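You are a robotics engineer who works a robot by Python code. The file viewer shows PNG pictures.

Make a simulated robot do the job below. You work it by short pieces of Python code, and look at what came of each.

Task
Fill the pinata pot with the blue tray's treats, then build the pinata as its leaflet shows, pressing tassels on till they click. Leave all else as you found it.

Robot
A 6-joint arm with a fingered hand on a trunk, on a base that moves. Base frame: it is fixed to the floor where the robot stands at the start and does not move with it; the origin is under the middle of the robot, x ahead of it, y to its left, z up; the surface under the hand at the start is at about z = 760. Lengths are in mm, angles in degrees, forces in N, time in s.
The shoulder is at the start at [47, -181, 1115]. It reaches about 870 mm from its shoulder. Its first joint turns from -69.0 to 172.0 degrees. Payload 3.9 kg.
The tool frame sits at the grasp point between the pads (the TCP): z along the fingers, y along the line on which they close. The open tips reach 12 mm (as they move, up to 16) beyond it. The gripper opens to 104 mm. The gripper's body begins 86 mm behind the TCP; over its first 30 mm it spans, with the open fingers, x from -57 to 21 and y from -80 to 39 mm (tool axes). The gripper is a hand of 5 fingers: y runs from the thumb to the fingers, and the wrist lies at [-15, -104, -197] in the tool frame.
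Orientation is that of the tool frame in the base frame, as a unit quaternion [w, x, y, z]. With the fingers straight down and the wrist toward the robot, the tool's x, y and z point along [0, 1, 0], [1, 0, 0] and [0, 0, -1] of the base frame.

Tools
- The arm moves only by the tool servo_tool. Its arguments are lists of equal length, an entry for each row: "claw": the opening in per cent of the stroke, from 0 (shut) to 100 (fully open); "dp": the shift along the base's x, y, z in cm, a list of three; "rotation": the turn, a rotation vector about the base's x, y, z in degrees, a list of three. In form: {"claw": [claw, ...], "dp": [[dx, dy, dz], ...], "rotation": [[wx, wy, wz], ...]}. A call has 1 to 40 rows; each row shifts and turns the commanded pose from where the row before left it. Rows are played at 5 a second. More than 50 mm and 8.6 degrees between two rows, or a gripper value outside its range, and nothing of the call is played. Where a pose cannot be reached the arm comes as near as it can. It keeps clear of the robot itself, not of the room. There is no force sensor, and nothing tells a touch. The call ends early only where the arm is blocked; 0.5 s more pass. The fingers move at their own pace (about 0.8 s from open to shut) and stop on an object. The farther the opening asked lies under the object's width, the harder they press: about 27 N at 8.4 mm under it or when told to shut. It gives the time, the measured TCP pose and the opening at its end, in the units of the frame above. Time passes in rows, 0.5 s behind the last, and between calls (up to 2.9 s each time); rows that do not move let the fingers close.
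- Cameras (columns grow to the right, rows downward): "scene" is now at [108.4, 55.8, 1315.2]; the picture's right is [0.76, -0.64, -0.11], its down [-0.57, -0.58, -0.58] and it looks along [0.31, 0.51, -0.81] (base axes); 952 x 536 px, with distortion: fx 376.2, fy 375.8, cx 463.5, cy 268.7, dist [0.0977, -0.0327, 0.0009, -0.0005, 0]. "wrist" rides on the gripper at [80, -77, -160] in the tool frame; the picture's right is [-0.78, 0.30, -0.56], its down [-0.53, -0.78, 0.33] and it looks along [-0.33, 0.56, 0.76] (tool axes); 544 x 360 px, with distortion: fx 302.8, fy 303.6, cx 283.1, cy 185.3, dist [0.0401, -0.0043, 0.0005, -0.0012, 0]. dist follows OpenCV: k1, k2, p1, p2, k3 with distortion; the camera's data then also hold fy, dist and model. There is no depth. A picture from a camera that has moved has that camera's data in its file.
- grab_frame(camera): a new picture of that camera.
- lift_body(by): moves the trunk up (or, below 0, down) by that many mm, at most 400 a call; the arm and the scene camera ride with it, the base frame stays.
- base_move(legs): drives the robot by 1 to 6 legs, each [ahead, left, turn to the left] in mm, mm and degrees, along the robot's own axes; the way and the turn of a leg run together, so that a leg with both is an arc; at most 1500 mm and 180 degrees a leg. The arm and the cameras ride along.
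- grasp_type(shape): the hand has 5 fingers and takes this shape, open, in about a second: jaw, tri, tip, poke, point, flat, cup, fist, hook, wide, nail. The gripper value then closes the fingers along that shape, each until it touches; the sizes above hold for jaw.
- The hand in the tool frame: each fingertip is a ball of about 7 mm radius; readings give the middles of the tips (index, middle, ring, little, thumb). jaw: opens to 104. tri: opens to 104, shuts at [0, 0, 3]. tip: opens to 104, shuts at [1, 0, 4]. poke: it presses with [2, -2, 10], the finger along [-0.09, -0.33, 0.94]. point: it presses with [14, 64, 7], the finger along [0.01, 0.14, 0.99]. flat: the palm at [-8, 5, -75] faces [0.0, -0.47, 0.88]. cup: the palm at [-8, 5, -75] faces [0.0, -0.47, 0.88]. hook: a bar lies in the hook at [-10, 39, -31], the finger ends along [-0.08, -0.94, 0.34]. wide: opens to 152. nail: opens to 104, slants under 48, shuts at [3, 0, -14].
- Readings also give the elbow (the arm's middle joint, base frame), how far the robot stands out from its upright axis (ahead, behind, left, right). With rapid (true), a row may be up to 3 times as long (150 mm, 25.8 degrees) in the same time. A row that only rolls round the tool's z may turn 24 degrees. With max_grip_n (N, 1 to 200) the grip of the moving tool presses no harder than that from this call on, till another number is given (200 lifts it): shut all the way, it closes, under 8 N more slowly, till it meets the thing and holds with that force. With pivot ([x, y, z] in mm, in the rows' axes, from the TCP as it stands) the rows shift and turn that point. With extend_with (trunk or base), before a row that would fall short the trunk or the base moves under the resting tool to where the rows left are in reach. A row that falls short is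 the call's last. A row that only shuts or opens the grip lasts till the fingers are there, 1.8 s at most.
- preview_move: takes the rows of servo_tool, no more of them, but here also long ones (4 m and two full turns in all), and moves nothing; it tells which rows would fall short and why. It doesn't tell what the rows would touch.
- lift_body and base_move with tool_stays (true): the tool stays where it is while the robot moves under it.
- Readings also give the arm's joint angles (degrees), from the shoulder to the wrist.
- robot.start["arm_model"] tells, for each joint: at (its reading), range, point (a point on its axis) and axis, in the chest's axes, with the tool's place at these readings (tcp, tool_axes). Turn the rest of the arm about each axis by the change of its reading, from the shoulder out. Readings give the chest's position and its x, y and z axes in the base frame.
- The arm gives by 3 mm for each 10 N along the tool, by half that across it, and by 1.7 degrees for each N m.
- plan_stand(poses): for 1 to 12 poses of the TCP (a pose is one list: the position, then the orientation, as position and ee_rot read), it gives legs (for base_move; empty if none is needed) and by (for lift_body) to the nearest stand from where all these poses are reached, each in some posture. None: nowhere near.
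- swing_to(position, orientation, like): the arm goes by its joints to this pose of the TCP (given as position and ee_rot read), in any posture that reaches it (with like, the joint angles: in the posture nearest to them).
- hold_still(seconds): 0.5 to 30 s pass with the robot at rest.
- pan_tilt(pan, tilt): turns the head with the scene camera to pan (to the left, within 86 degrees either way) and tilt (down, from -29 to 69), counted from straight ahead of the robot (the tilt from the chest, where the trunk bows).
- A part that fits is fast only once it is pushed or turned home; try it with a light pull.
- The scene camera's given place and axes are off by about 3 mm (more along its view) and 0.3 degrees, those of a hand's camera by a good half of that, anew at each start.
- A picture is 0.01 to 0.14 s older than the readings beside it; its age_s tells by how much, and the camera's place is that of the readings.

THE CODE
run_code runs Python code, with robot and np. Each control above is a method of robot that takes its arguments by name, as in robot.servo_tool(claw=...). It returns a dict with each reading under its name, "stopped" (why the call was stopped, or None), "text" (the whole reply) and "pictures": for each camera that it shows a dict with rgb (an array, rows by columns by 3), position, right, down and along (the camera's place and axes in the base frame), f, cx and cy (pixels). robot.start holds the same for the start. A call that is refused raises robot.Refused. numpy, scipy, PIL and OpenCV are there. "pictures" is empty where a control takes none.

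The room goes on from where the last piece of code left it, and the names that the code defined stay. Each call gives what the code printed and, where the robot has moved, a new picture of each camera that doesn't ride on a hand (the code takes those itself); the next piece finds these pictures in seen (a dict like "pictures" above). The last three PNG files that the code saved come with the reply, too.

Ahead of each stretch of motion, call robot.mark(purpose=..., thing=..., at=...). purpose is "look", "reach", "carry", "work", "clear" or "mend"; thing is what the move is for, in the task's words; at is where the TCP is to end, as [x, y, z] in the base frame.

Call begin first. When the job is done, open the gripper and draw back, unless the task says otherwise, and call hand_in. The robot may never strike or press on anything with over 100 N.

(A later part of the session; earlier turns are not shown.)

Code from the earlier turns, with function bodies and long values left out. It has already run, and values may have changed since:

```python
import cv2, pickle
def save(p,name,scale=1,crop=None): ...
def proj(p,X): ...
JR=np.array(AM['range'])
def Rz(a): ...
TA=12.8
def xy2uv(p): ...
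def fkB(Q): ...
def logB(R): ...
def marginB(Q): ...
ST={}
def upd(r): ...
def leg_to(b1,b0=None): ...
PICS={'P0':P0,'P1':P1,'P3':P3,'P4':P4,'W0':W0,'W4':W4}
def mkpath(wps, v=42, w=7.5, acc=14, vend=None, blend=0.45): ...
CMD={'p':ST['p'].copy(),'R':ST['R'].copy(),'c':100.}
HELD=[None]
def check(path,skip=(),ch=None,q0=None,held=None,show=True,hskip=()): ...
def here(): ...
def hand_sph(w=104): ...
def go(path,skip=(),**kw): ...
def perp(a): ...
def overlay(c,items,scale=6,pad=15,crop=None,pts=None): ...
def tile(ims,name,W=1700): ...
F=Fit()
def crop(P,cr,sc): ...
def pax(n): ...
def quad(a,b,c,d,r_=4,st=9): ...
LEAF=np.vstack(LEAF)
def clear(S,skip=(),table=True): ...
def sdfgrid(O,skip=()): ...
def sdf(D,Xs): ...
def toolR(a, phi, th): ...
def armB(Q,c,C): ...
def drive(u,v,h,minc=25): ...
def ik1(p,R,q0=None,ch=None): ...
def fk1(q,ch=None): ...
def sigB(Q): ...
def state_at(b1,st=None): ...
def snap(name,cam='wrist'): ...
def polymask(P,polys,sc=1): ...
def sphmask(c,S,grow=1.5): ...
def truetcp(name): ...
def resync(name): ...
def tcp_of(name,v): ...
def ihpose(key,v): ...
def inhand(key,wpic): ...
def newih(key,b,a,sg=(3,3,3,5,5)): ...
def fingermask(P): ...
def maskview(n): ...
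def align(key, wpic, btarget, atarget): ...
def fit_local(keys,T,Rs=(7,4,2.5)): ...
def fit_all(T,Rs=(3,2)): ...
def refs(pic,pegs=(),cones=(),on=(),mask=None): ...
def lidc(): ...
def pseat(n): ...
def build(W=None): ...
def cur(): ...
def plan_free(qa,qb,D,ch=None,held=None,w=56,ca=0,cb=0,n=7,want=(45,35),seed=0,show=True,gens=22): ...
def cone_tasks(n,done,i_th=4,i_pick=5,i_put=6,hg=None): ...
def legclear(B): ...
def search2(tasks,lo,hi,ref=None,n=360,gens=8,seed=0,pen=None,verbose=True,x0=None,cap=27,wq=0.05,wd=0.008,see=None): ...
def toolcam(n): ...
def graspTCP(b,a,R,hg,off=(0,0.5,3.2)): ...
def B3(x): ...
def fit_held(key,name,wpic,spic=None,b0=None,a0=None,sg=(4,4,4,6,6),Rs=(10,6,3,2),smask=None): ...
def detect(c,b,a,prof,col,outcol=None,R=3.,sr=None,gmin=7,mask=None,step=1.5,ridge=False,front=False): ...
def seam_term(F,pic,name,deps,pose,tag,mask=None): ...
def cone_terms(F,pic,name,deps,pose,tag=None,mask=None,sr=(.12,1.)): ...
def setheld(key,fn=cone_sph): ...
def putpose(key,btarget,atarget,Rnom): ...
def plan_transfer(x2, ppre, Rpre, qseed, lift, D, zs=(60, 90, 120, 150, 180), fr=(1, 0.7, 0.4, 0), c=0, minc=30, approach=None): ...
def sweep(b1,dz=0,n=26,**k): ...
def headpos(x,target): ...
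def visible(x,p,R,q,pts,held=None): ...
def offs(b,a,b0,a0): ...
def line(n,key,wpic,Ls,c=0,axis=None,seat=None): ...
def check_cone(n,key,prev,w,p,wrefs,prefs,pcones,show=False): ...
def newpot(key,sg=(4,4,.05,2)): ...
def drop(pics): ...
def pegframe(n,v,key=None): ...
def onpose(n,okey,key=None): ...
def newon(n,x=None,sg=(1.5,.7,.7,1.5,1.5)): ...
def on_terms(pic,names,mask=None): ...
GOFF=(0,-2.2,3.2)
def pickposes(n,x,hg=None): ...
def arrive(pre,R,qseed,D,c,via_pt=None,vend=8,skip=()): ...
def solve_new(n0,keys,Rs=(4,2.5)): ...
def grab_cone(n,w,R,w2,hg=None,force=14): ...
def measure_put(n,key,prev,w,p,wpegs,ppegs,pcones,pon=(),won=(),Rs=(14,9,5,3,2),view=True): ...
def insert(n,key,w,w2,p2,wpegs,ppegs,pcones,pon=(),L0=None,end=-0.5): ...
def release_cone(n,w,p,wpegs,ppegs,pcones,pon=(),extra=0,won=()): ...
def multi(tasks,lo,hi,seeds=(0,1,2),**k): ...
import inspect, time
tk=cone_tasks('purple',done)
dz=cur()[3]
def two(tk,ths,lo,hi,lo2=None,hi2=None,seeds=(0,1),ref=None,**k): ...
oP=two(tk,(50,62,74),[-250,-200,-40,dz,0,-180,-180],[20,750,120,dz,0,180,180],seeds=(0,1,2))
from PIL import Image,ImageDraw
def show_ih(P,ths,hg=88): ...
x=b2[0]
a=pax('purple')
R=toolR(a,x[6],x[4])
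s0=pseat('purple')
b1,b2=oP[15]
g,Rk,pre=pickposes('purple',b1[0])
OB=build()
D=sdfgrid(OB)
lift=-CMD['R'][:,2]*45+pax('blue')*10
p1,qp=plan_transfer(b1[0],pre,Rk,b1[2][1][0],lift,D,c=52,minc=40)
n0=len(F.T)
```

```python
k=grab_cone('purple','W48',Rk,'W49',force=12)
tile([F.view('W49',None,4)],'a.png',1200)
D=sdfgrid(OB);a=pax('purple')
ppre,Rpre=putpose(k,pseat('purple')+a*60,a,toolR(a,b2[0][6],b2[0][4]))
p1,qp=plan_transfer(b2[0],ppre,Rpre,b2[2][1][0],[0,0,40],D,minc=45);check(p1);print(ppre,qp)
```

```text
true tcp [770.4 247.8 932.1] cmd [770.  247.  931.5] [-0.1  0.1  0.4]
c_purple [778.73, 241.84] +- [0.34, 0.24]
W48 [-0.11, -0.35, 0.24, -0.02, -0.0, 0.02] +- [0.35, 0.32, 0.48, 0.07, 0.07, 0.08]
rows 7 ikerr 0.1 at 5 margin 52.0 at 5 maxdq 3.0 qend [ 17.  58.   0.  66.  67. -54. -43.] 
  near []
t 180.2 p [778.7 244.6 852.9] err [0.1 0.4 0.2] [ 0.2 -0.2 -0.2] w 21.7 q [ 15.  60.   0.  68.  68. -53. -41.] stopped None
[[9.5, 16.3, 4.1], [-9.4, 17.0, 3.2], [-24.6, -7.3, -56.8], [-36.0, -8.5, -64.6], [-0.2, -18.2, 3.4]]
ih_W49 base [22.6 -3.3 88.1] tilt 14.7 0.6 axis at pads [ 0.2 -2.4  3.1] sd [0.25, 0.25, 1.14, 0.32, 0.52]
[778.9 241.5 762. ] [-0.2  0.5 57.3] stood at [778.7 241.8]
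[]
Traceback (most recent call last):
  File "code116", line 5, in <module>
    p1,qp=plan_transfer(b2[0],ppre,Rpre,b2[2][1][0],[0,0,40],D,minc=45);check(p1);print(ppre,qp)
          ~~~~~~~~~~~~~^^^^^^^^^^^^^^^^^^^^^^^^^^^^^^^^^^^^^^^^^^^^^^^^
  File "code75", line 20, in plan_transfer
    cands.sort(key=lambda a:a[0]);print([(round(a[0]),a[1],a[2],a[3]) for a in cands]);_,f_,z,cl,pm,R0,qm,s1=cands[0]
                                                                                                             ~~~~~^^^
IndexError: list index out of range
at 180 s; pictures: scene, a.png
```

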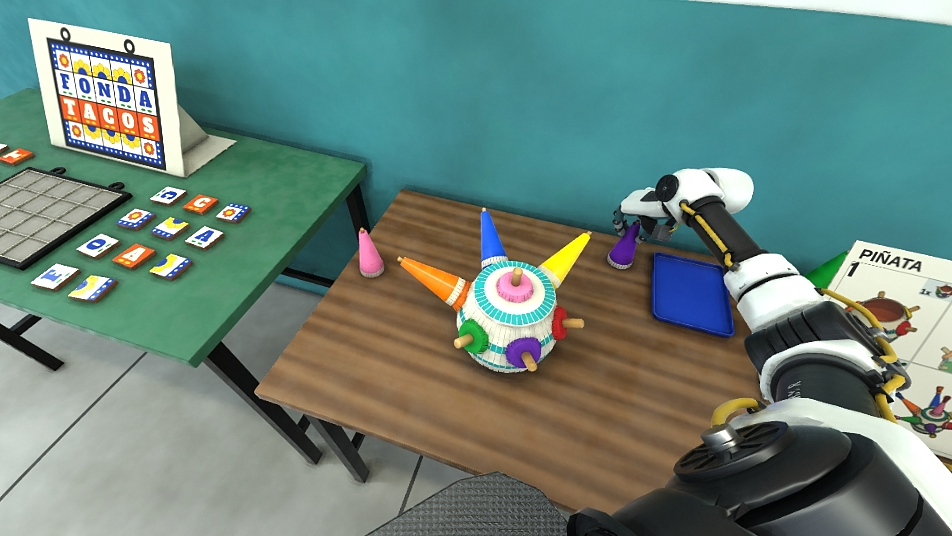

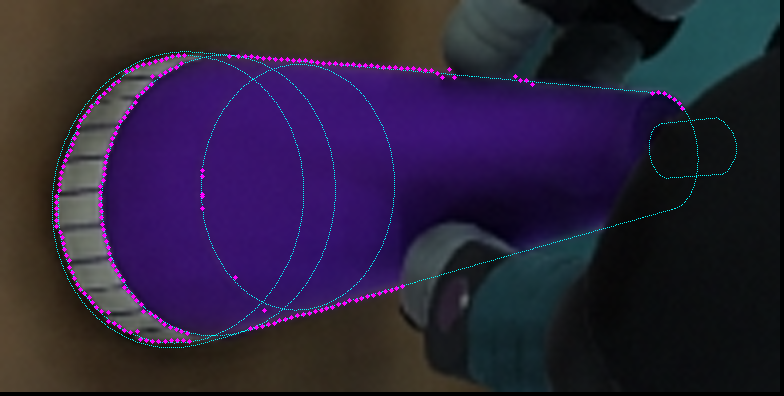

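```python
b1_=B3(b2[0]);st1=state_at(b1_);h=here();pl=h[0]+[0,0,40];ql,e=ik1(pl,h[1]);qp,e=ik1(ppre,Rpre,b2[2][1][0],st1[3]);print(ql,qp,ppre)
for f_ in (0,.2,.4,.6,.8,1):
    p0,R0=fk1(ql+(qp-ql)*f_)
    for z in (60,120,180,240):
        pm=np.r_[p0[:2],max(p0[2],pl[2]-20)+z-60];qm,e=ik1(pm,R0,ql+(qp-ql)*f_)
        print(f_,z,pm,round(e,1),marginB(qm[None]).round(),sigB(qm[None]).round(),state_at(b1_,(pm,R0,qm,ST['ch'],ST['b']))[0],end=' ');sweep(b1_,state=(pm,R0,qm,ST['ch'],ST['b']))
```

```text
[ 15.4  63.3   0.   70.9  69.7 -55.4 -38.3] [   1.    36.5    0.   111.7  109.9  -44.  -139. ] [262.9 221.9 939.5]
0 60 [778.6 244.2 892.7] 0.0 [57.] [61.] [ 384.7 -243.8  892.7] sweep ('leaflet', -20) legs 142 max u 18
0 120 [778.6 244.2 952.7] 0.0 [57.] [48.] [ 384.7 -243.8  952.7] sweep ('leaflet', -3) legs 142 max u 18
0 180 [ 778.6  244.2 1012.7] 0.0 [51.] [37.] [ 384.7 -243.8 1012.7] sweep ('leaflet', 17) legs 142 max u 18
0 240 [ 778.6  244.2 1072.7] 0.0 [40.] [38.] [ 384.7 -243.8 1072.7] sweep ('leaflet', 38) legs 142 max u 18
0.2 60 [716.2 327.1 872.7] 0.0 [62.] [77.] [ 385.4 -140.   872.7] sweep ('table', 10) legs 142 max u 18
0.2 120 [716.2 327.1 932.7] 0.0 [58.] [62.] [ 385.4 -140.   932.7] sweep ('cone_yellow', 36) legs 142 max u 18
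0.2 180 [716.2 327.1 992.7] 0.0 [55.] [46.] [ 385.4 -140.   992.7] sweep ('cone_yellow', 43) legs 142 max u 18
0.2 240 [ 716.2  327.1 1052.7] 0.0 [51.] [39.] [ 385.4 -140.  1052.7] sweep ('cone_yellow', 58) legs 142 max u 18
0.4 60 [642.  401.9 872.7] 0.0 [54.] [89.] [371.8 -35.6 872.7] sweep ('cone_yellow', -21) legs 142 max u 18
0.4 120 [642.  401.9 932.7] 0.0 [48.] [71.] [371.8 -35.6 932.7] sweep ('cone_yellow', -24) legs 142 max u 18
0.4 180 [642.  401.9 992.7] 0.0 [45.] [53.] [371.8 -35.6 992.7] sweep ('cone_yellow', -31) legs 142 max u 18
0.4 240 [ 642.   401.9 1052.7] 0.0 [43.] [42.] [ 371.8  -35.6 1052.7] sweep ('cone_yellow', 22) legs 142 max u 18
0.6 60 [560.6 464.7 872.7] 0.0 [47.] [85.] [345.3  63.7 872.7] sweep ('cone_yellow', -33) legs 142 max u 18
0.6 120 [560.6 464.7 932.7] 0.0 [40.] [74.] [345.3  63.7 932.7] sweep ('cone_yellow', -43) legs 142 max u 18
0.6 180 [560.6 464.7 992.7] 0.0 [36.] [60.] [345.3  63.7 992.7] sweep ('cone_blue', -26) legs 142 max u 18
0.6 240 [ 560.6  464.7 1052.7] 0.0 [33.] [48.] [ 345.3   63.7 1052.7] sweep ('cone_blue', 31) legs 142 max u 18
0.8 60 [477.6 512.  890.7] 0.0 [40.] [77.] [308.  151.7 890.7] sweep ('pot', -103) legs 142 max u 18
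0.8 120 [477.6 512.  950.7] 0.1 [33.] [67.] [308.  151.7 950.7] sweep ('pot', -53) legs 142 max u 18
0.8 180 [ 477.6  512.  1010.7] 0.0 [27.] [57.] [ 308.   151.7 1010.7] sweep ('peg_pink', -17) legs 142 max u 18
0.8 240 [ 477.6  512.  1070.7] 0.0 [24.] [49.] [ 308.   151.7 1070.7] sweep ('peg_pink', 17) legs 142 max u 18
1 60 [399.1 540.5 939.6] 0.0 [32.] [68.] [262.9 221.9 939.6] sweep ('pot', -70) legs 142 max u 18
1 120 [399.1 540.5 999.6] 0.1 [24.] [56.] [262.9 221.9 999.6] sweep ('lid', -24) legs 142 max u 18
1 180 [ 399.1  540.5 1059.6] 0.0 [19.] [48.] [ 262.9  221.9 1059.6] sweep ('peg_pink', 7) legs 142 max u 18
1 240 [ 399.1  540.5 1119.6] 0.0 [15.] [44.] [ 262.9  221.9 1119.6] sweep ('peg_pink', 56) legs 142 max u 18
at 180 s; pictures: none, as the robot has not moved
```

```python
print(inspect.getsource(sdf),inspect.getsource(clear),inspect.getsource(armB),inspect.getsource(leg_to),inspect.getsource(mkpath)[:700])
def base_path(b0,b1,n):
    L=np.array(leg_to(b1,b0));o=[]
    for t in np.linspace(0,1,n):
        th=np.radians(L[2]*t);V=np.array([[np.sin(th),-(1-np.cos(th))],[1-np.cos(th),np.sin(th)]])/th if abs(th)>1e-5 else np.eye(2)
        o.append(np.r_[np.array(b0[:2])+(Rz(b0[2])@np.r_[V@L[:2]*t,0])[:2],b0[2]+L[2]*t])
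    return np.array(o)
def plan_xfer(x2,ppre,Rpre,qseed,lift,D,c=0,cb=None,want=(50,45),w=56,gens=40,seed=0,N=110,st=None,h=None,wl=0.6,ddz=0,Rl=None,show=True):
    # arm (lift, then to a travel posture) -> [trunk] -> base -> arm; returns the two lists of waypoints
    cb=c if cb is None else cb;st=st or (ST['p'],ST['R'],ST['q'],ST['ch'],ST['b']);h=h or here();ch0,b0=st[3],np.array(st[4],float);b1=np.array(B3(x2),float)
    pl=h[0]+np.array(lift);Rl=h[1] if Rl is None else Rl;ql,e=ik1(pl,Rl,st[2],ch0);assert e<1,'lift'
    BP=base_path(b0,b1,14);chs=[state_at(b,st)[3] for b in BP];ch1=chs[-1];qp,e=ik1(ppre,Rpre,qseed,ch1);assert e<1,'pre'
    M=14;T=np.linspace(0,1,M);Bs=np.stack([np.sin(np.pi*T),np.sin(2*np.pi*T)],1)
    cs=np.array([ch0[0]]*M+[a[0] for a in chs]+[ch1[0]]*M);Cs=np.array([ch0[1]]*M+[a[1] for a in chs]+[ch1[1]]*M);K=len(cs)
    H=hand_sph(w)[::2];H=np.vstack([H,HELD[0]]) if HELD[0] is not None else H;rg=np.random.default_rng(seed)
    def qs(d,T=T):
        Bs=np.stack([np.sin(np.pi*T),np.sin(2*np.pi*T)],1);qm=d[:,0];s1=np.minimum(1,np.abs(qm-ql).max(1)/40)[:,None,None];s2=np.minimum(1,np.abs(qm-qp).max(1)/40)[:,None,None]
        return (ql+(qm-ql)[:,None]*T[None,:,None]+s1*np.einsum('tk,nkj->ntj',Bs,d[:,1:3]),np.repeat(qm[:,None],len(BP),1),qm[:,None]+(qp-qm)[:,None]*T[None,:,None]+s2*np.einsum('tk,nkj->ntj',Bs,d[:,3:5]))
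    def cost(d,info=False):
        Q=np.concatenate(qs(d),1);n=len(Q);Qf=Q.reshape(-1,7);p,R,_,_=fkB(Qf);c_=np.tile(cs,(n,1));C_=np.tile(Cs,(n,1,1));p=np.einsum('nij,nj->ni',C_,p)+c_;R=C_@R
        A,ra=armB(Qf,c_,C_);a_=(sdf(D,A)-ra).min(1).reshape(n,K);h_=(sdf(D,H[:,:3]@R.transpose(0,2,1)+p[:,None])-H[:,3]).min(1).reshape(n,K)
        m=marginB(Qf).reshape(n,K);sg=sigB(Qf).reshape(n,K);p=p.reshape(n,K,3);R=R.reshape(n,K,3,3)
        dp=np.linalg.norm(np.diff(p,axis=1),axis=2);dr=np.degrees(np.linalg.norm(logB((R[:,1:]@R[:,:-1].transpose(0,1,3,2)).reshape(-1,3,3)),axis=1)).reshape(n,K-1)
        S=np.c_[np.zeros(n),np.cumsum(dp+2*dr,1)];S2=S[:,-1:]-S;dq=np.linalg.norm(np.diff(Q,axis=1),axis=2);arm=np.r_[0:M-1,K-M:K-1]
        lim=lambda v,W,k:np.minimum(W,np.minimum(v[0,0]+k*S,v[0,-1]+k*S2))
        J=wl*dp.sum(1)+1.0*dr.sum(1)
        for sl in (slice(0,M-1),slice(K-M,K-1)): J=J+np.sqrt((np.maximum(dp[:,sl],5*dr[:,sl])**2).sum(1)*M)*.5+0.6*np.sqrt((dq[:,sl]**2).sum(1)*M)
        J=J+(np.maximum(lim(a_,want[0],.4)-a_,0)**2).sum(1)*.25+(np.maximum(lim(h_,want[1],.3)-h_,0)**2).sum(1)*.5+(np.maximum(lim(m,12,.05)-m,0)**2).sum(1)*3+(np.maximum(lim(sg,45,.1)-sg,0)**2).sum(1)*.3
        return (J,a_.min(),h_[:,M:K-M].min(),m.min(),sg.min(),dp.sum(),np.linalg.norm(p[0,0]-p[0,-1]),dr.sum()) if info else J
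    mk=np.array([1,1,0,1,1,1,1]);mu=np.zeros((5,7));mu[0]=(ql+qp)/2;sd=np.array([22,10,4,10,4.])[:,None]*mk;best=(1e18,mu.copy())
    for g_ in range(gens):
        d=mu+sd*rg.normal(size=(N,5,7))
        if g_==0: d[:,0]+=(qp-ql)*(rg.random((N,1))-.5);d[:,1:]*=.3
        d[0]=best[1];d[1]=mu;J=cost(d);o=np.argsort(J)[:16]
        if J[o[0]]<best[0]: best=(J[o[0]],d[o[0]].copy())
        mu=d[o].mean(0);sd=0.7*sd+0.3*d[o].std(0)*1.08
    qm=best[1][0];pm=fk1(qm,ch0)
    if show: print('xfer: cost,arm,hand(drive),margin,sig,len,direct,rot',[round(float(np.ravel(x)[0])) for x in cost(best[1][None],True)],'\n   ql',ql.round(),'qm',qm.round(),'qp',qp.round(),'\n   mid',pm[0],'after',fk1(qm,ch1)[0])
    T2=np.linspace(0,1,7)[1:];Q1,_,Q2=qs(best[1][None],T2)
    w1=[h,(pl,Rl,h[2] if HELD[0] is not None else c)]+([(*fk1(q,ch0),c) for q in Q1[0]] if np.abs(qm-ql).max()>3 else [])
    return dict(cost=best[0],p1=mkpath(w1,w=8.2,acc=11),Q2=Q2[0],qm=qm,qp=qp,ch1=ch1,x2=x2,ppre=ppre,Rpre=Rpre,c=c,cb=cb)
def finish_xfer(X,vend=8,skip=(),extra=[]):
    # the second arm stretch, mended for where the base really landed
    Q2=X['Q2'];n=len(Q2);qe,e=ik1(X['ppre'],X['Rpre'],X['qp']);assert e<1;d0=ST['q']-X['qm'];d1=qe-X['qp'];T=np.arange(1,n+1)/n
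    w=[(*fk1(q+d0*(1-t)+d1*t),X['c']+(X['cb']-X['c'])*min(1,t*1.5)) for q,t in zip(Q2[:-1],T[:-1])] if np.abs(qe-ST['q']).max()>10 else []
    return go(mkpath([here()]+w+[(X['ppre'],X['Rpre'],X['cb'])]+extra,w=8.2,vend=vend),skip)
t0=time.time();X=plan_xfer(b2[0],ppre,Rpre,b2[2][1][0],[0,0,35],D);print(time.time()-t0);check(X['p1'])
```

```text
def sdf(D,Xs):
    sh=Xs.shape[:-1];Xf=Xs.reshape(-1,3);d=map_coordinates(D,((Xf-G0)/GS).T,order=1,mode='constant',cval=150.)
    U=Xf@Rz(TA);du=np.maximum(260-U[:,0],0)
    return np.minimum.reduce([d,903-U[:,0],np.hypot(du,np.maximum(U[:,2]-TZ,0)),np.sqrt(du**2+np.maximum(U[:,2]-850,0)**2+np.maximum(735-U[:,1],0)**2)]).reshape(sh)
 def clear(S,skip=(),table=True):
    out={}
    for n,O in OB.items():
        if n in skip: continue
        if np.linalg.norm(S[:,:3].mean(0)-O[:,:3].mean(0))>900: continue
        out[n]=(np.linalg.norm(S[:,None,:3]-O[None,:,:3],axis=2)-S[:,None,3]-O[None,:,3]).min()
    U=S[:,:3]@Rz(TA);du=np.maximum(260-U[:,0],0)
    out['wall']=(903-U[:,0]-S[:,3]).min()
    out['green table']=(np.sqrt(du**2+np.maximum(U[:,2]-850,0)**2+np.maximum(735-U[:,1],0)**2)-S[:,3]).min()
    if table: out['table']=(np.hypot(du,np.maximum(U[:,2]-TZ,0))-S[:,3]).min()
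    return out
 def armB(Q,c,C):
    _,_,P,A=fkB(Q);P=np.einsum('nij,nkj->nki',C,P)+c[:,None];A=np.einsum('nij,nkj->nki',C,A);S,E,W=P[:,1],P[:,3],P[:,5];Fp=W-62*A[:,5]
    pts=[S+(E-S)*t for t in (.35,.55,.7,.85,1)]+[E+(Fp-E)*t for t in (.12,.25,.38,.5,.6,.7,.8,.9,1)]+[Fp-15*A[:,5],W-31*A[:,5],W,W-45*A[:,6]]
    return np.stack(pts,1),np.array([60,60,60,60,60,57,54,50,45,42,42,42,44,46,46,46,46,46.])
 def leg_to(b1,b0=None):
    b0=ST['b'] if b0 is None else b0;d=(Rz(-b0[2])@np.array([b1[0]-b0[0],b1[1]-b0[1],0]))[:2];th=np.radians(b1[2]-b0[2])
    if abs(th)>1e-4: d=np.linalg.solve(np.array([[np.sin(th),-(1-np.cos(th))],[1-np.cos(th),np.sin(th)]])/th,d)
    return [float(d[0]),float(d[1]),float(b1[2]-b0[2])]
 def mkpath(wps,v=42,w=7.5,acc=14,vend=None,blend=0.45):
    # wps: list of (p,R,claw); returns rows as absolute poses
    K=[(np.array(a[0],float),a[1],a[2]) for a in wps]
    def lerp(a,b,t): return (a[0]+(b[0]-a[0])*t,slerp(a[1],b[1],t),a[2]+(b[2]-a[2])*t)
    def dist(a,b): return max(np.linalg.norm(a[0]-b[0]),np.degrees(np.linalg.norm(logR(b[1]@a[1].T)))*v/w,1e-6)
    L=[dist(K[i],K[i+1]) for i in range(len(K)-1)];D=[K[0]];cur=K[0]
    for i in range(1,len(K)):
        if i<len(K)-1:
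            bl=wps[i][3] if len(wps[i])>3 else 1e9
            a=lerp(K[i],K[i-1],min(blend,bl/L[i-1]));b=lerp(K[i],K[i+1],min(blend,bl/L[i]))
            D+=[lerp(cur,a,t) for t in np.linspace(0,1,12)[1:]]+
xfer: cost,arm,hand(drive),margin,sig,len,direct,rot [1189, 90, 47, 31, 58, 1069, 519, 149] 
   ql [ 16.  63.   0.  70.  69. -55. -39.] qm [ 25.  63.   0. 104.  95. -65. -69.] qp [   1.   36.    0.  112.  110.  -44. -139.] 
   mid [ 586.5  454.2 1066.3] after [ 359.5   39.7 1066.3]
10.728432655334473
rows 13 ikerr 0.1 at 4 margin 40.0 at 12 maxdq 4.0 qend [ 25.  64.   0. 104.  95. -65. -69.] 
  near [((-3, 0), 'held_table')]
at 180 s; pictures: none, as the robot has not moved
```

```python
res=[]
for hh in (35,48):
    b=multi([tk[1]],[-400,-100,hh,dz,15,0,-180],[20,400,hh+5,dz,15,0,180],seeds=(0,1),ref=(cur(),ST['q']))
    pp,Rp=putpose(k,pseat('purple')+a*60,a,toolR(a,b[0][6],15))
    X_=plan_xfer(b[0],pp,Rp,b[2][1][0],[0,0,35],D);res.append((b,X_));s0=pseat('purple')
    print(visible(b[0],s0+a*(88+50),Rp,b[2][1][0],[s0+a*L for L in (10,33,50,80,110)]))
```

```text
alts [([-300, 123, 40, 109, 15, 0, -84], np.float64(23.6))]
x [-306.0, 117.0, 40.0, 109.0, 15.0, 0.0, -84.0] score 23.7
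     q [12, 25, 0, 94, 82, -49, -141] margin,arm,hand (31.0, 90.0, 49.0)
     q [0, 34, 0, 111, 82, -43, -131] margin,arm,hand (33.0, 90.0, 108.0)
xfer: cost,arm,hand(drive),margin,sig,len,direct,rot [1097, 90, 52, 28, 62, 990, 519, 126] 
   ql [ 16.  63.   0.  70.  69. -55. -39.] qm [ 26.  56.   0. 106.  73. -66. -67.] qp [   6.   34.    0.  111.   81.  -44. -131.] 
   mid [ 626.5  462.9 1065.5] after [ 378.5   90.1 1065.5]
[26, 19, 13, 5, -3]
  alts [([-328, 34, 52, 109, 15, 0, -73], np.float64(24.1))]
x [-329.0, 25.0, 53.0, 109.0, 15.0, 0.0, -72.0] score 24.2
     q [12, 30, 0, 94, 71, -47, -137] margin,arm,hand (35.0, 90.0, 49.0)
     q [0, 38, 0, 111, 67, -42, -124] margin,arm,hand (33.0, 90.0, 108.0)
xfer: cost,arm,hand(drive),margin,sig,len,direct,rot [1012, 90, 51, 30, 62, 908, 519, 111] 
   ql [ 16.  63.   0.  70.  69. -55. -39.] qm [ 26.  55.   0. 105.  65. -68. -68.] qp [   5.   37.    0.  111.   67.  -43. -123.] 
   mid [ 653.6  448.  1062.8] after [ 374.1  135.  1062.8]
[21, 15, 11, 4, -4]
at 180 s; pictures: none, as the robot has not moved
```

```python
us=np.arange(600,-1500,-6.);vs=np.arange(1800,-1800,-6.);U,V=np.meshgrid(us,vs,indexing='ij');W_=np.stack([U,V,0*U],-1).reshape(-1,3)@Rz(TA).T
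ims=[]
for nm in ('P1','P3','P24','P25'):
    c=PICS[nm];d=W_-c['position'];z=d@c['along'];x=d@c['right']/z;y=d@c['down']/z;uv=proj(c,W_);ok=(z>0)&(x*x+y*y<2.2)&(uv[:,0]>0)&(uv[:,0]<951)&(uv[:,1]>0)&(uv[:,1]<535)
    im=np.zeros((len(W_),3),'u1');im[ok]=c['rgb'][uv[ok,1].astype(int),uv[ok,0].astype(int)];im=im.reshape(len(us),len(vs),3).copy()
    for (u_,v_),col in (((-329,25),(255,0,0)),((0,0),(0,255,0))): cv2.circle(im,(int((1800-v_)/6),int((600-u_)/6)),int(323/6),col,1)
    ims.append(im)
Image.fromarray(np.vstack([np.hstack(ims[:2]),np.hstack(ims[2:])])).save('a.png')
```

```text
at 180 s; pictures: a.png
```

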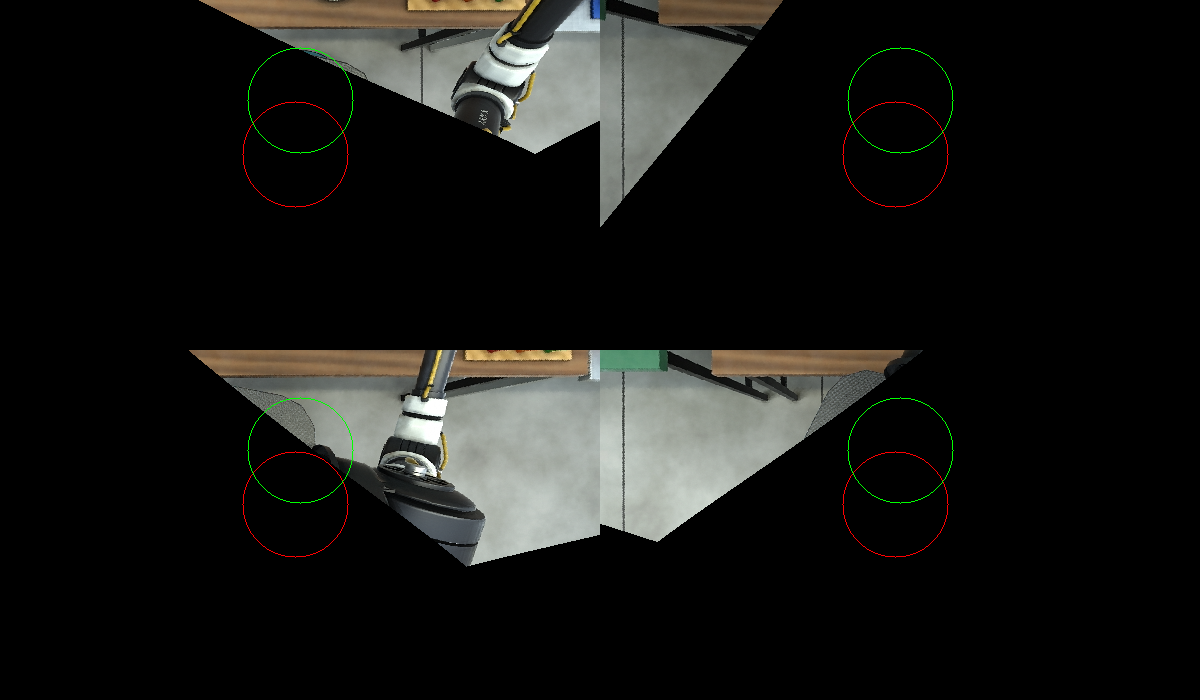

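```python
robot.mark(purpose='look',thing='floor behind the robot',at=ST['p'].tolist())
r=upd(robot.pan_tilt(pan=86,tilt=50));snap('P30','scene');c=PICS['P30']
d=W_-c['position'];z=d@c['along'];x=d@c['right']/z;y=d@c['down']/z;uv=proj(c,W_);ok=(z>0)&(x*x+y*y<2.2)&(uv[:,0]>0)&(uv[:,0]<951)&(uv[:,1]>0)&(uv[:,1]<535)
im=np.zeros((len(W_),3),'u1');im[ok]=c['rgb'][uv[ok,1].astype(int),uv[ok,0].astype(int)];im=im.reshape(len(us),len(vs),3).copy()
for (u_,v_),col in (((-329,25),(255,0,0)),((0,0),(0,255,0))): cv2.circle(im,(int((1800-v_)/6),int((600-u_)/6)),int(323/6),col,1)
Image.fromarray(im).save('a.png')
```

```text
at 183 s; pictures: scene, a.png
```

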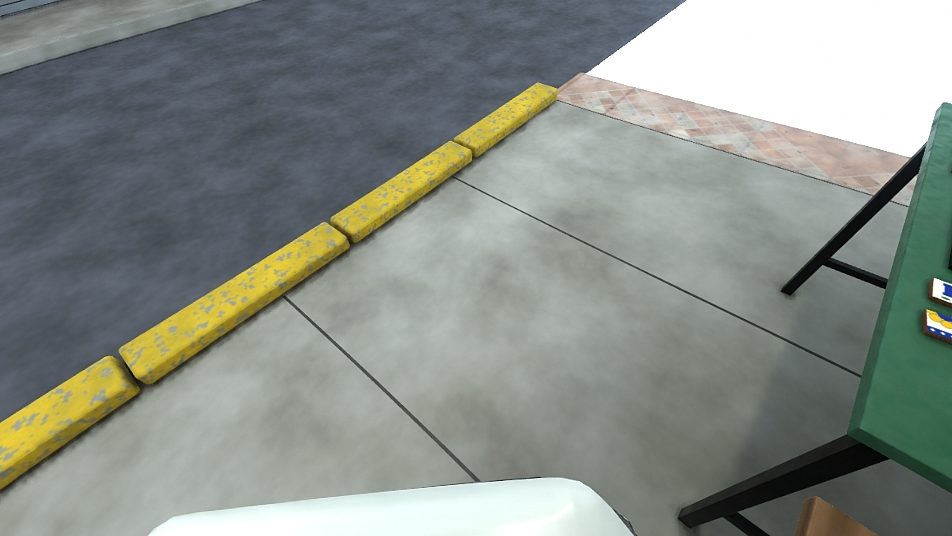

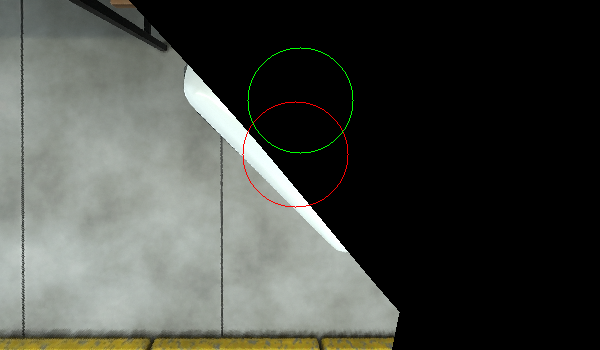

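```python
b2,X=res[1]
robot.mark(purpose='carry',thing='purple cone',at=X['ppre'].tolist())
upd(robot.pan_tilt(pan=-27,tilt=45))
go(X['p1']);drive(*b2[0][:3],minc=35);finish_xfer(X)
snap('W50');snap('P31','scene');save(PICS['W50'],'w.png',2)
```

```text
rows 12 ikerr 0.1 at 5 margin 39.0 at 11 maxdq 5.0 qend [ 27.  55.   0. 105.  65. -68. -68.] 
  near [((-3, 0), 'held_table')]
t 187.6 p [ 652.5  447.4 1062.9] err [-1.1 -0.6  0.1] [ 0.4  0.2 -0.1] w 19.3 q [ 26.  56.   0. 106.  66. -67. -67.] stopped None
sweep ('cone_yellow', 51) legs 142 max u 18
base [-325.4  -48.2   53. ] uv [-328.    25.1] p [ 376.3  136.2 1062.3] stopped None t 190.2 out [595.0, 314.0, 284.0, 536.0]
rows 10 ikerr 0.1 at 2 margin 30.0 at 4 maxdq 10.0 qend [   5.   38.    0.  111.   67.  -42. -123.] 
  near [((15, 9), 'held_peg_purple')]
t 192.6 p [261.5 220.5 939.2] err [-1.2 -0.8  0.8] [ 0.3 -0.  -0.2] w 20.5 q [   4.   38.    0.  112.   66.  -42. -122.] stopped None
at 193 s; pictures: scene, w.png
```

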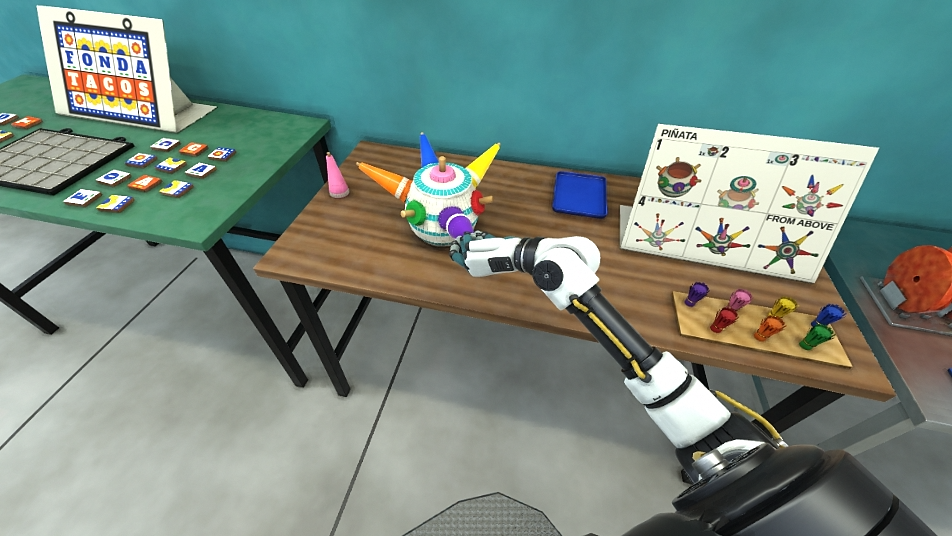

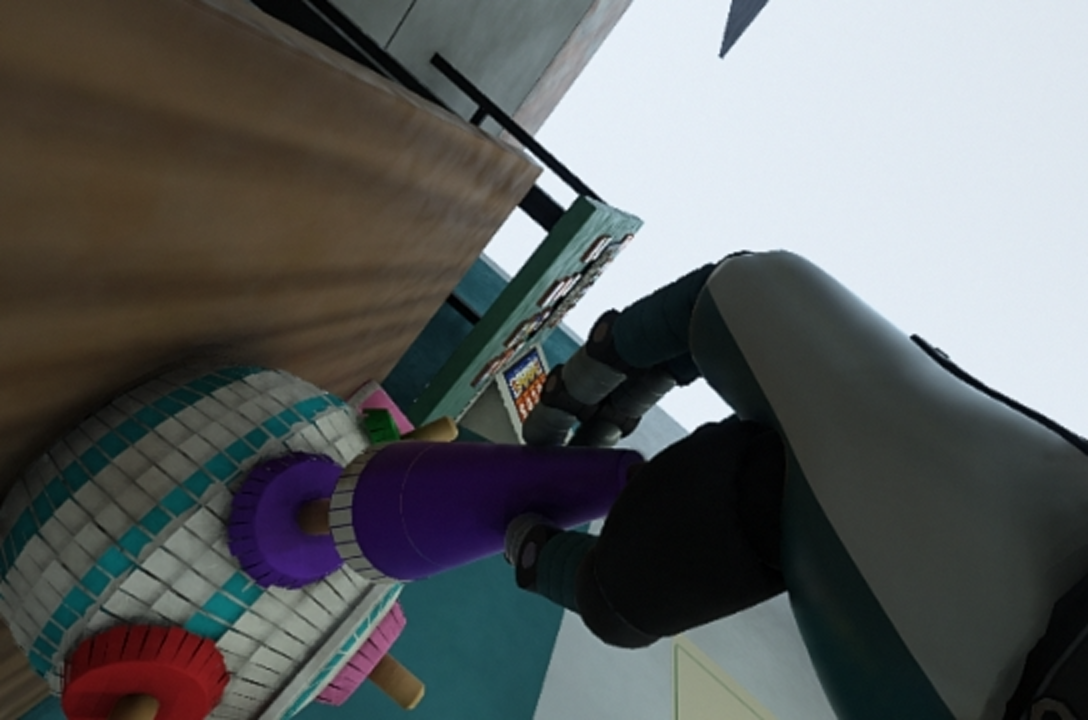

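```python
print(ST['r']['fingertips'])
measure_put('purple','ih_W50',k,'W50','P31',['purple','red'],['green','red'],['pink'],['orange','yellow','blue'],Rs=(8,5,3,2),view=False)
tile([F.view('W50',['held','peg'],4),F.view('P31',['held','peg','on'],7)],'a.png',1500)
```

```text
[[9.1, 16.3, 4.2], [-7.6, 17.0, 3.7], [-24.6, -4.0, -66.4], [-37.6, -6.5, -71.1], [0.6, -19.3, 2.6]]
ih_W50 base [20.6 -2.4 87.4] tilt 12.2 0.4 axis at pads [ 2.3 -1.7  2.7] sd [0.31, 0.23, 0.53, 0.39, 0.54]
W50 [0.26, -0.14, 0.29, -0.02, -0.04, 0.02] +- [0.47, 0.42, 0.49, 0.08, 0.07, 0.08]
P31 [0.31, 0.05, -0.14, -0.0, -0.0, 0.03] +- [0.5, 0.51, 0.52, 0.04, 0.04, 0.06]
pot_W47 [437.81, 378.96, 829.61, 222.46] +- [0.4, 0.33, 0.05, 0.07]
along 63.1 side 1.7 vert 2.0 | tilt side -0.7 vert -2.5
at 193 s; pictures: a.png
```

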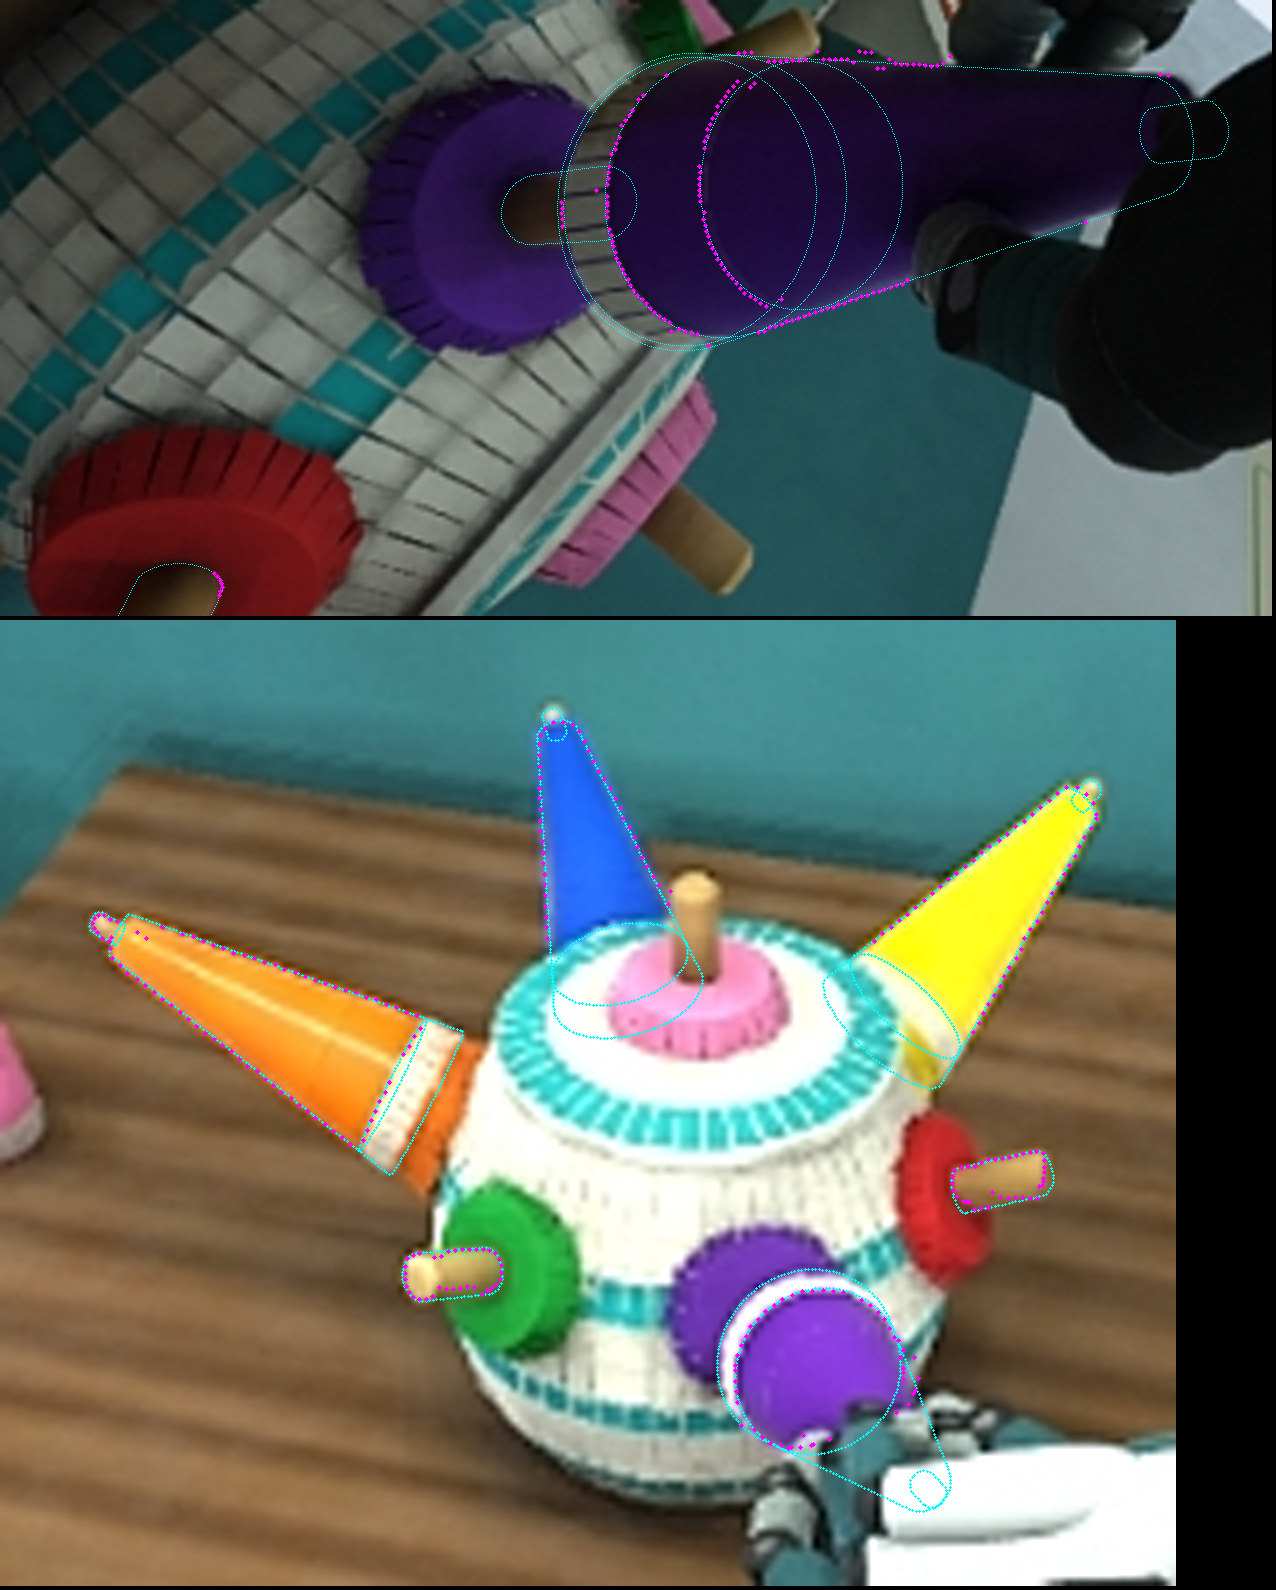

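```python
k2=insert('purple','ih_W50','W50','W51','P32',['red'],['green','red'],['pink'],['orange','yellow','blue'],end=-1.5)
tile([F.view('W51',None,4) if False else crop(PICS['W51'],(20,150,360,360),4),crop(PICS['P32'],(380,140,540,280),6)],'a.png',1500)
```

```text
true tcp [261.1 220.8 939.4] cmd [262.7 221.3 938.4] [ 0.3 -0.1 -0.2]
rows 12 ikerr 0.1 at 3 margin 34.0 at 0 maxdq 4.0 qend [  18.   29.    0.   95.   67.  -50. -132.] 
  near []
t 195.3 p [302.3 257.6 914.7] err [-3.  -2.8  1. ] [0.1 0.1 0.3] w 20.0 q [  17.   30.    0.   97.   67.  -50. -131.] stopped None
ih_W51 base [21.1 -0.9 87.4] tilt 13.0 -0.2 axis at pads [ 1.6 -1.2  2.8] sd [0.42, 0.29, 0.75, 0.49, 0.72]
W51 [0.01, 0.08, -0.03, 0.01, 0.0, 0.0] +- [0.54, 0.45, 0.51, 0.08, 0.09, 0.09]
P32 [0.11, 0.05, 0.17, -0.01, -0.01, 0.07] +- [0.5, 0.51, 0.51, 0.03, 0.03, 0.05]
along 2.4 side 1.8 vert -1.7 | tilt side -0.9 vert 0.8 tcp err along 4.2
at 195 s; pictures: scene, a.png
```

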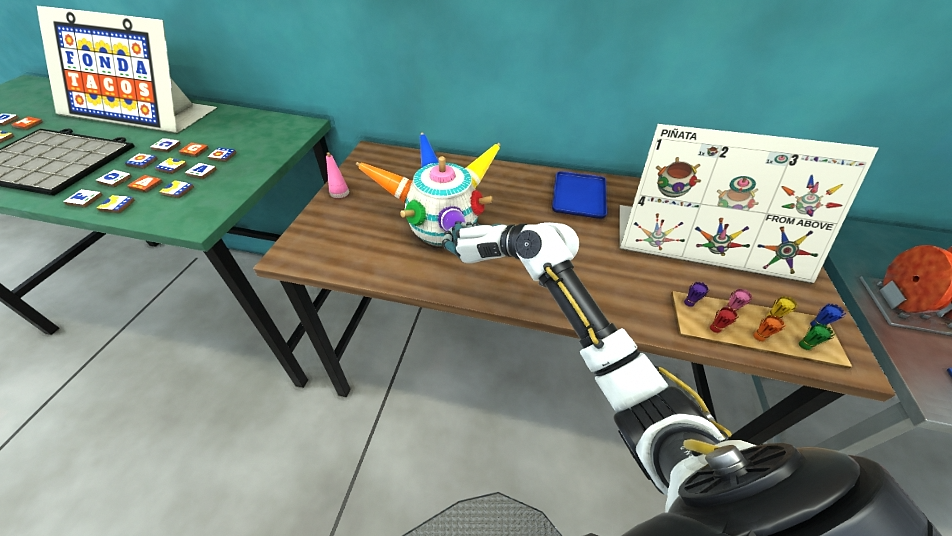

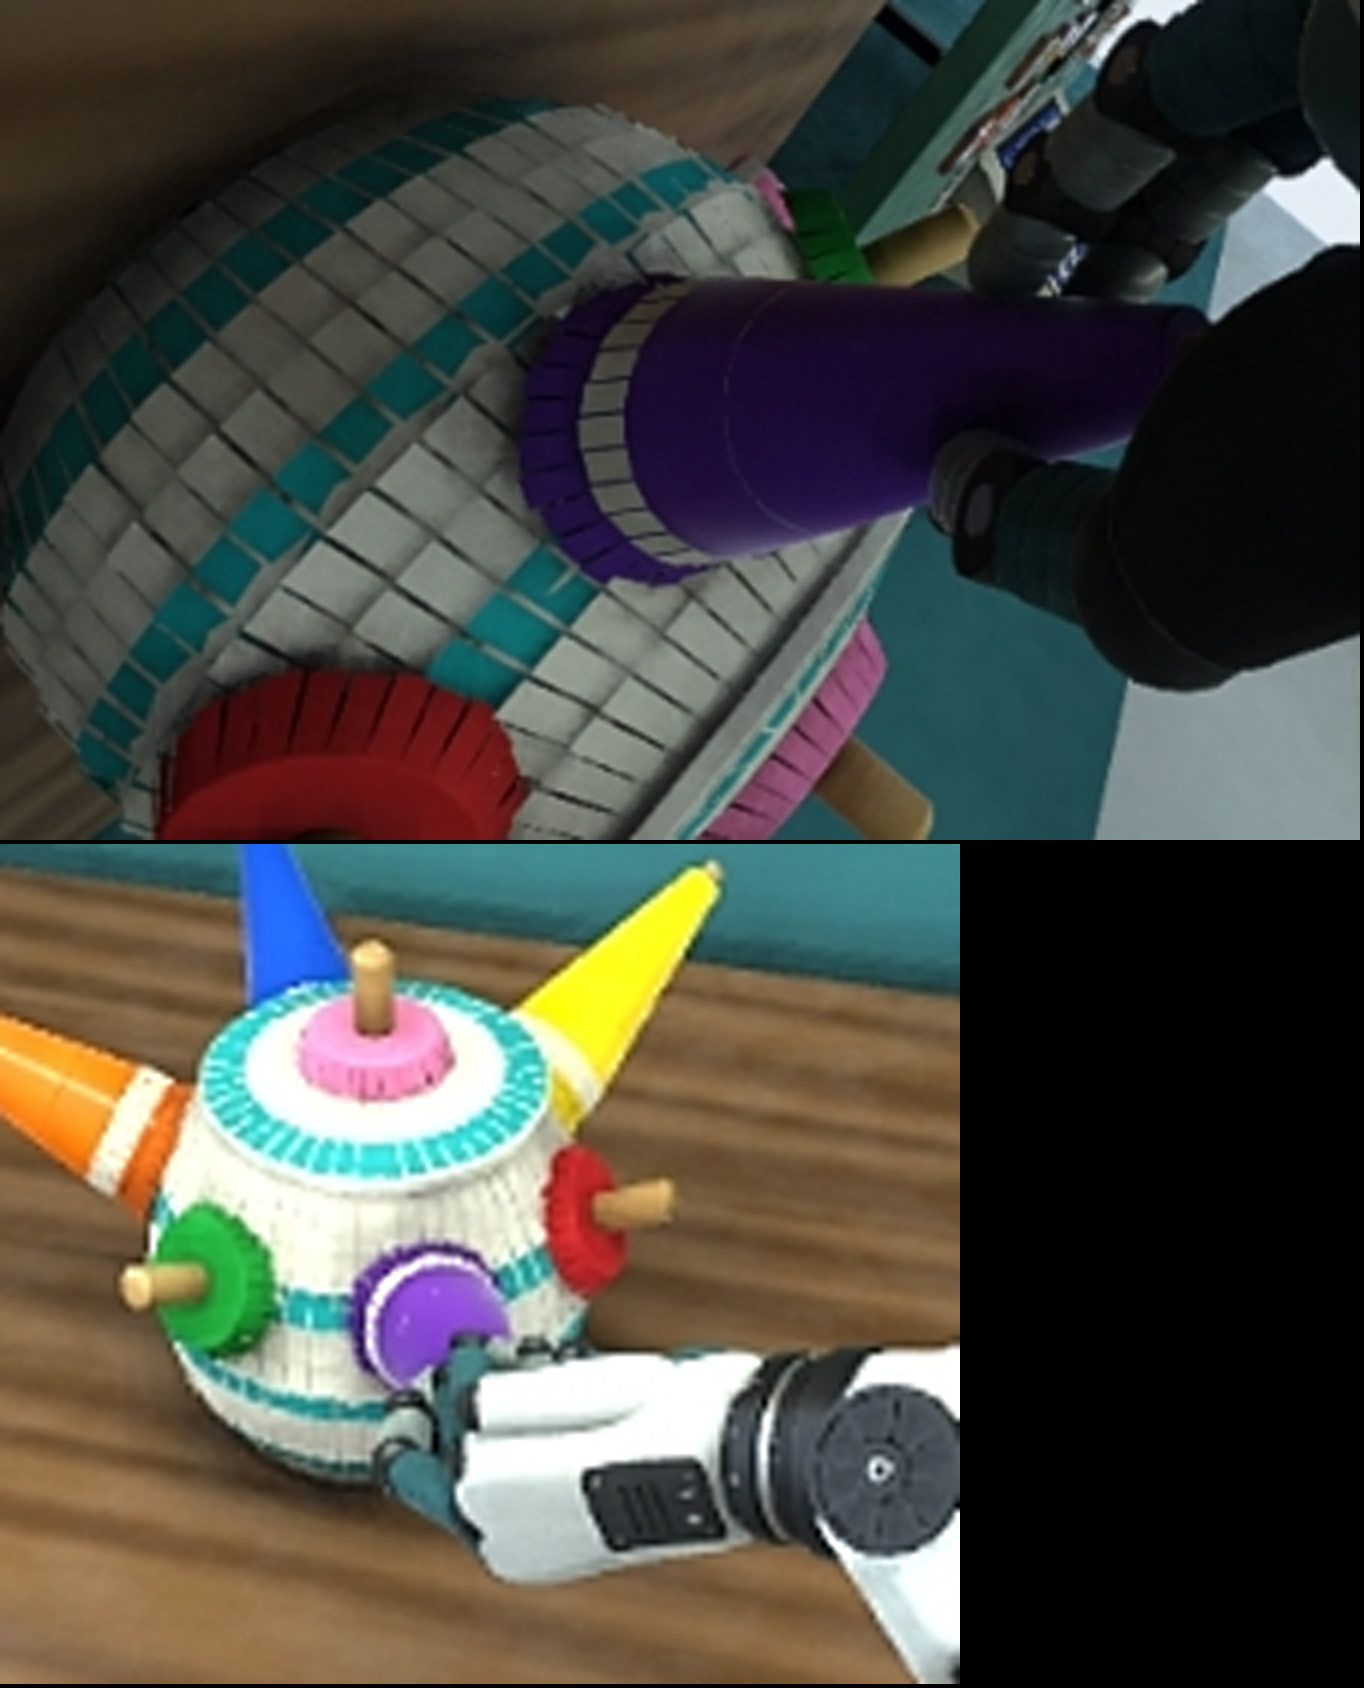

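```python
release_cone('purple','W52','P33',['red'],['green','red'],['pink'],['orange','yellow','blue'],extra=0)
done=['orange','yellow','blue','purple']
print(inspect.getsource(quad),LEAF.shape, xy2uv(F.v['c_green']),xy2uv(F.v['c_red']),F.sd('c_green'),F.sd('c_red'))
U=LEAF[:,:3]@Rz(TA);print(U.min(0),U.max(0),np.unique(LEAF[:,3]))
import matplotlib;matplotlib.use('Agg');import matplotlib.pyplot as plt
fig,ax=plt.subplots(1,2,figsize=(14,6));ax[0].scatter(-U[:,1],U[:,0],c=U[:,2],s=4);ax[1].scatter(U[:,0],U[:,2],s=4)
for n in ('green','red'): u,v=xy2uv(F.v['c_'+n]);ax[0].add_patch(plt.Circle((-v,u),29,color=n));ax[1].plot([u-29,u-8,u+8,u+29],[762,885,885,762],n)
ax[0].axhline(903);ax[1].axvline(903);[x.set_aspect('equal') for x in ax];fig.savefig('b.png')
```

```text
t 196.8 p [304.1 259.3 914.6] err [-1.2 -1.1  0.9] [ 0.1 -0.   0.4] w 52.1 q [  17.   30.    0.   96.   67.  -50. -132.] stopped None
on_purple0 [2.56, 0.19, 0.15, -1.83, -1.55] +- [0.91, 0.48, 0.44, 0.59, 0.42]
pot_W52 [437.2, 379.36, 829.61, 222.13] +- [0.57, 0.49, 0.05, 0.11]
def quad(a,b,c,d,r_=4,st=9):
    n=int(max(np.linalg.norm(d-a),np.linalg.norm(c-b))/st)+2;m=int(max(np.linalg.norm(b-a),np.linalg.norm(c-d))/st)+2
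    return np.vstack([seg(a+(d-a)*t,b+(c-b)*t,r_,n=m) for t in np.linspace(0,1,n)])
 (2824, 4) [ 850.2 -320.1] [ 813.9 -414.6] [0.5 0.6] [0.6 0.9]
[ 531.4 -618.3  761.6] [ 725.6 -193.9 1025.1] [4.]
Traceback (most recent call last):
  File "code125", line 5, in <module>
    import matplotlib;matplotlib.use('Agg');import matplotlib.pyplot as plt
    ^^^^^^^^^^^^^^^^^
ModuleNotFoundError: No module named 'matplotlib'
at 197 s; pictures: scene, a.png
```

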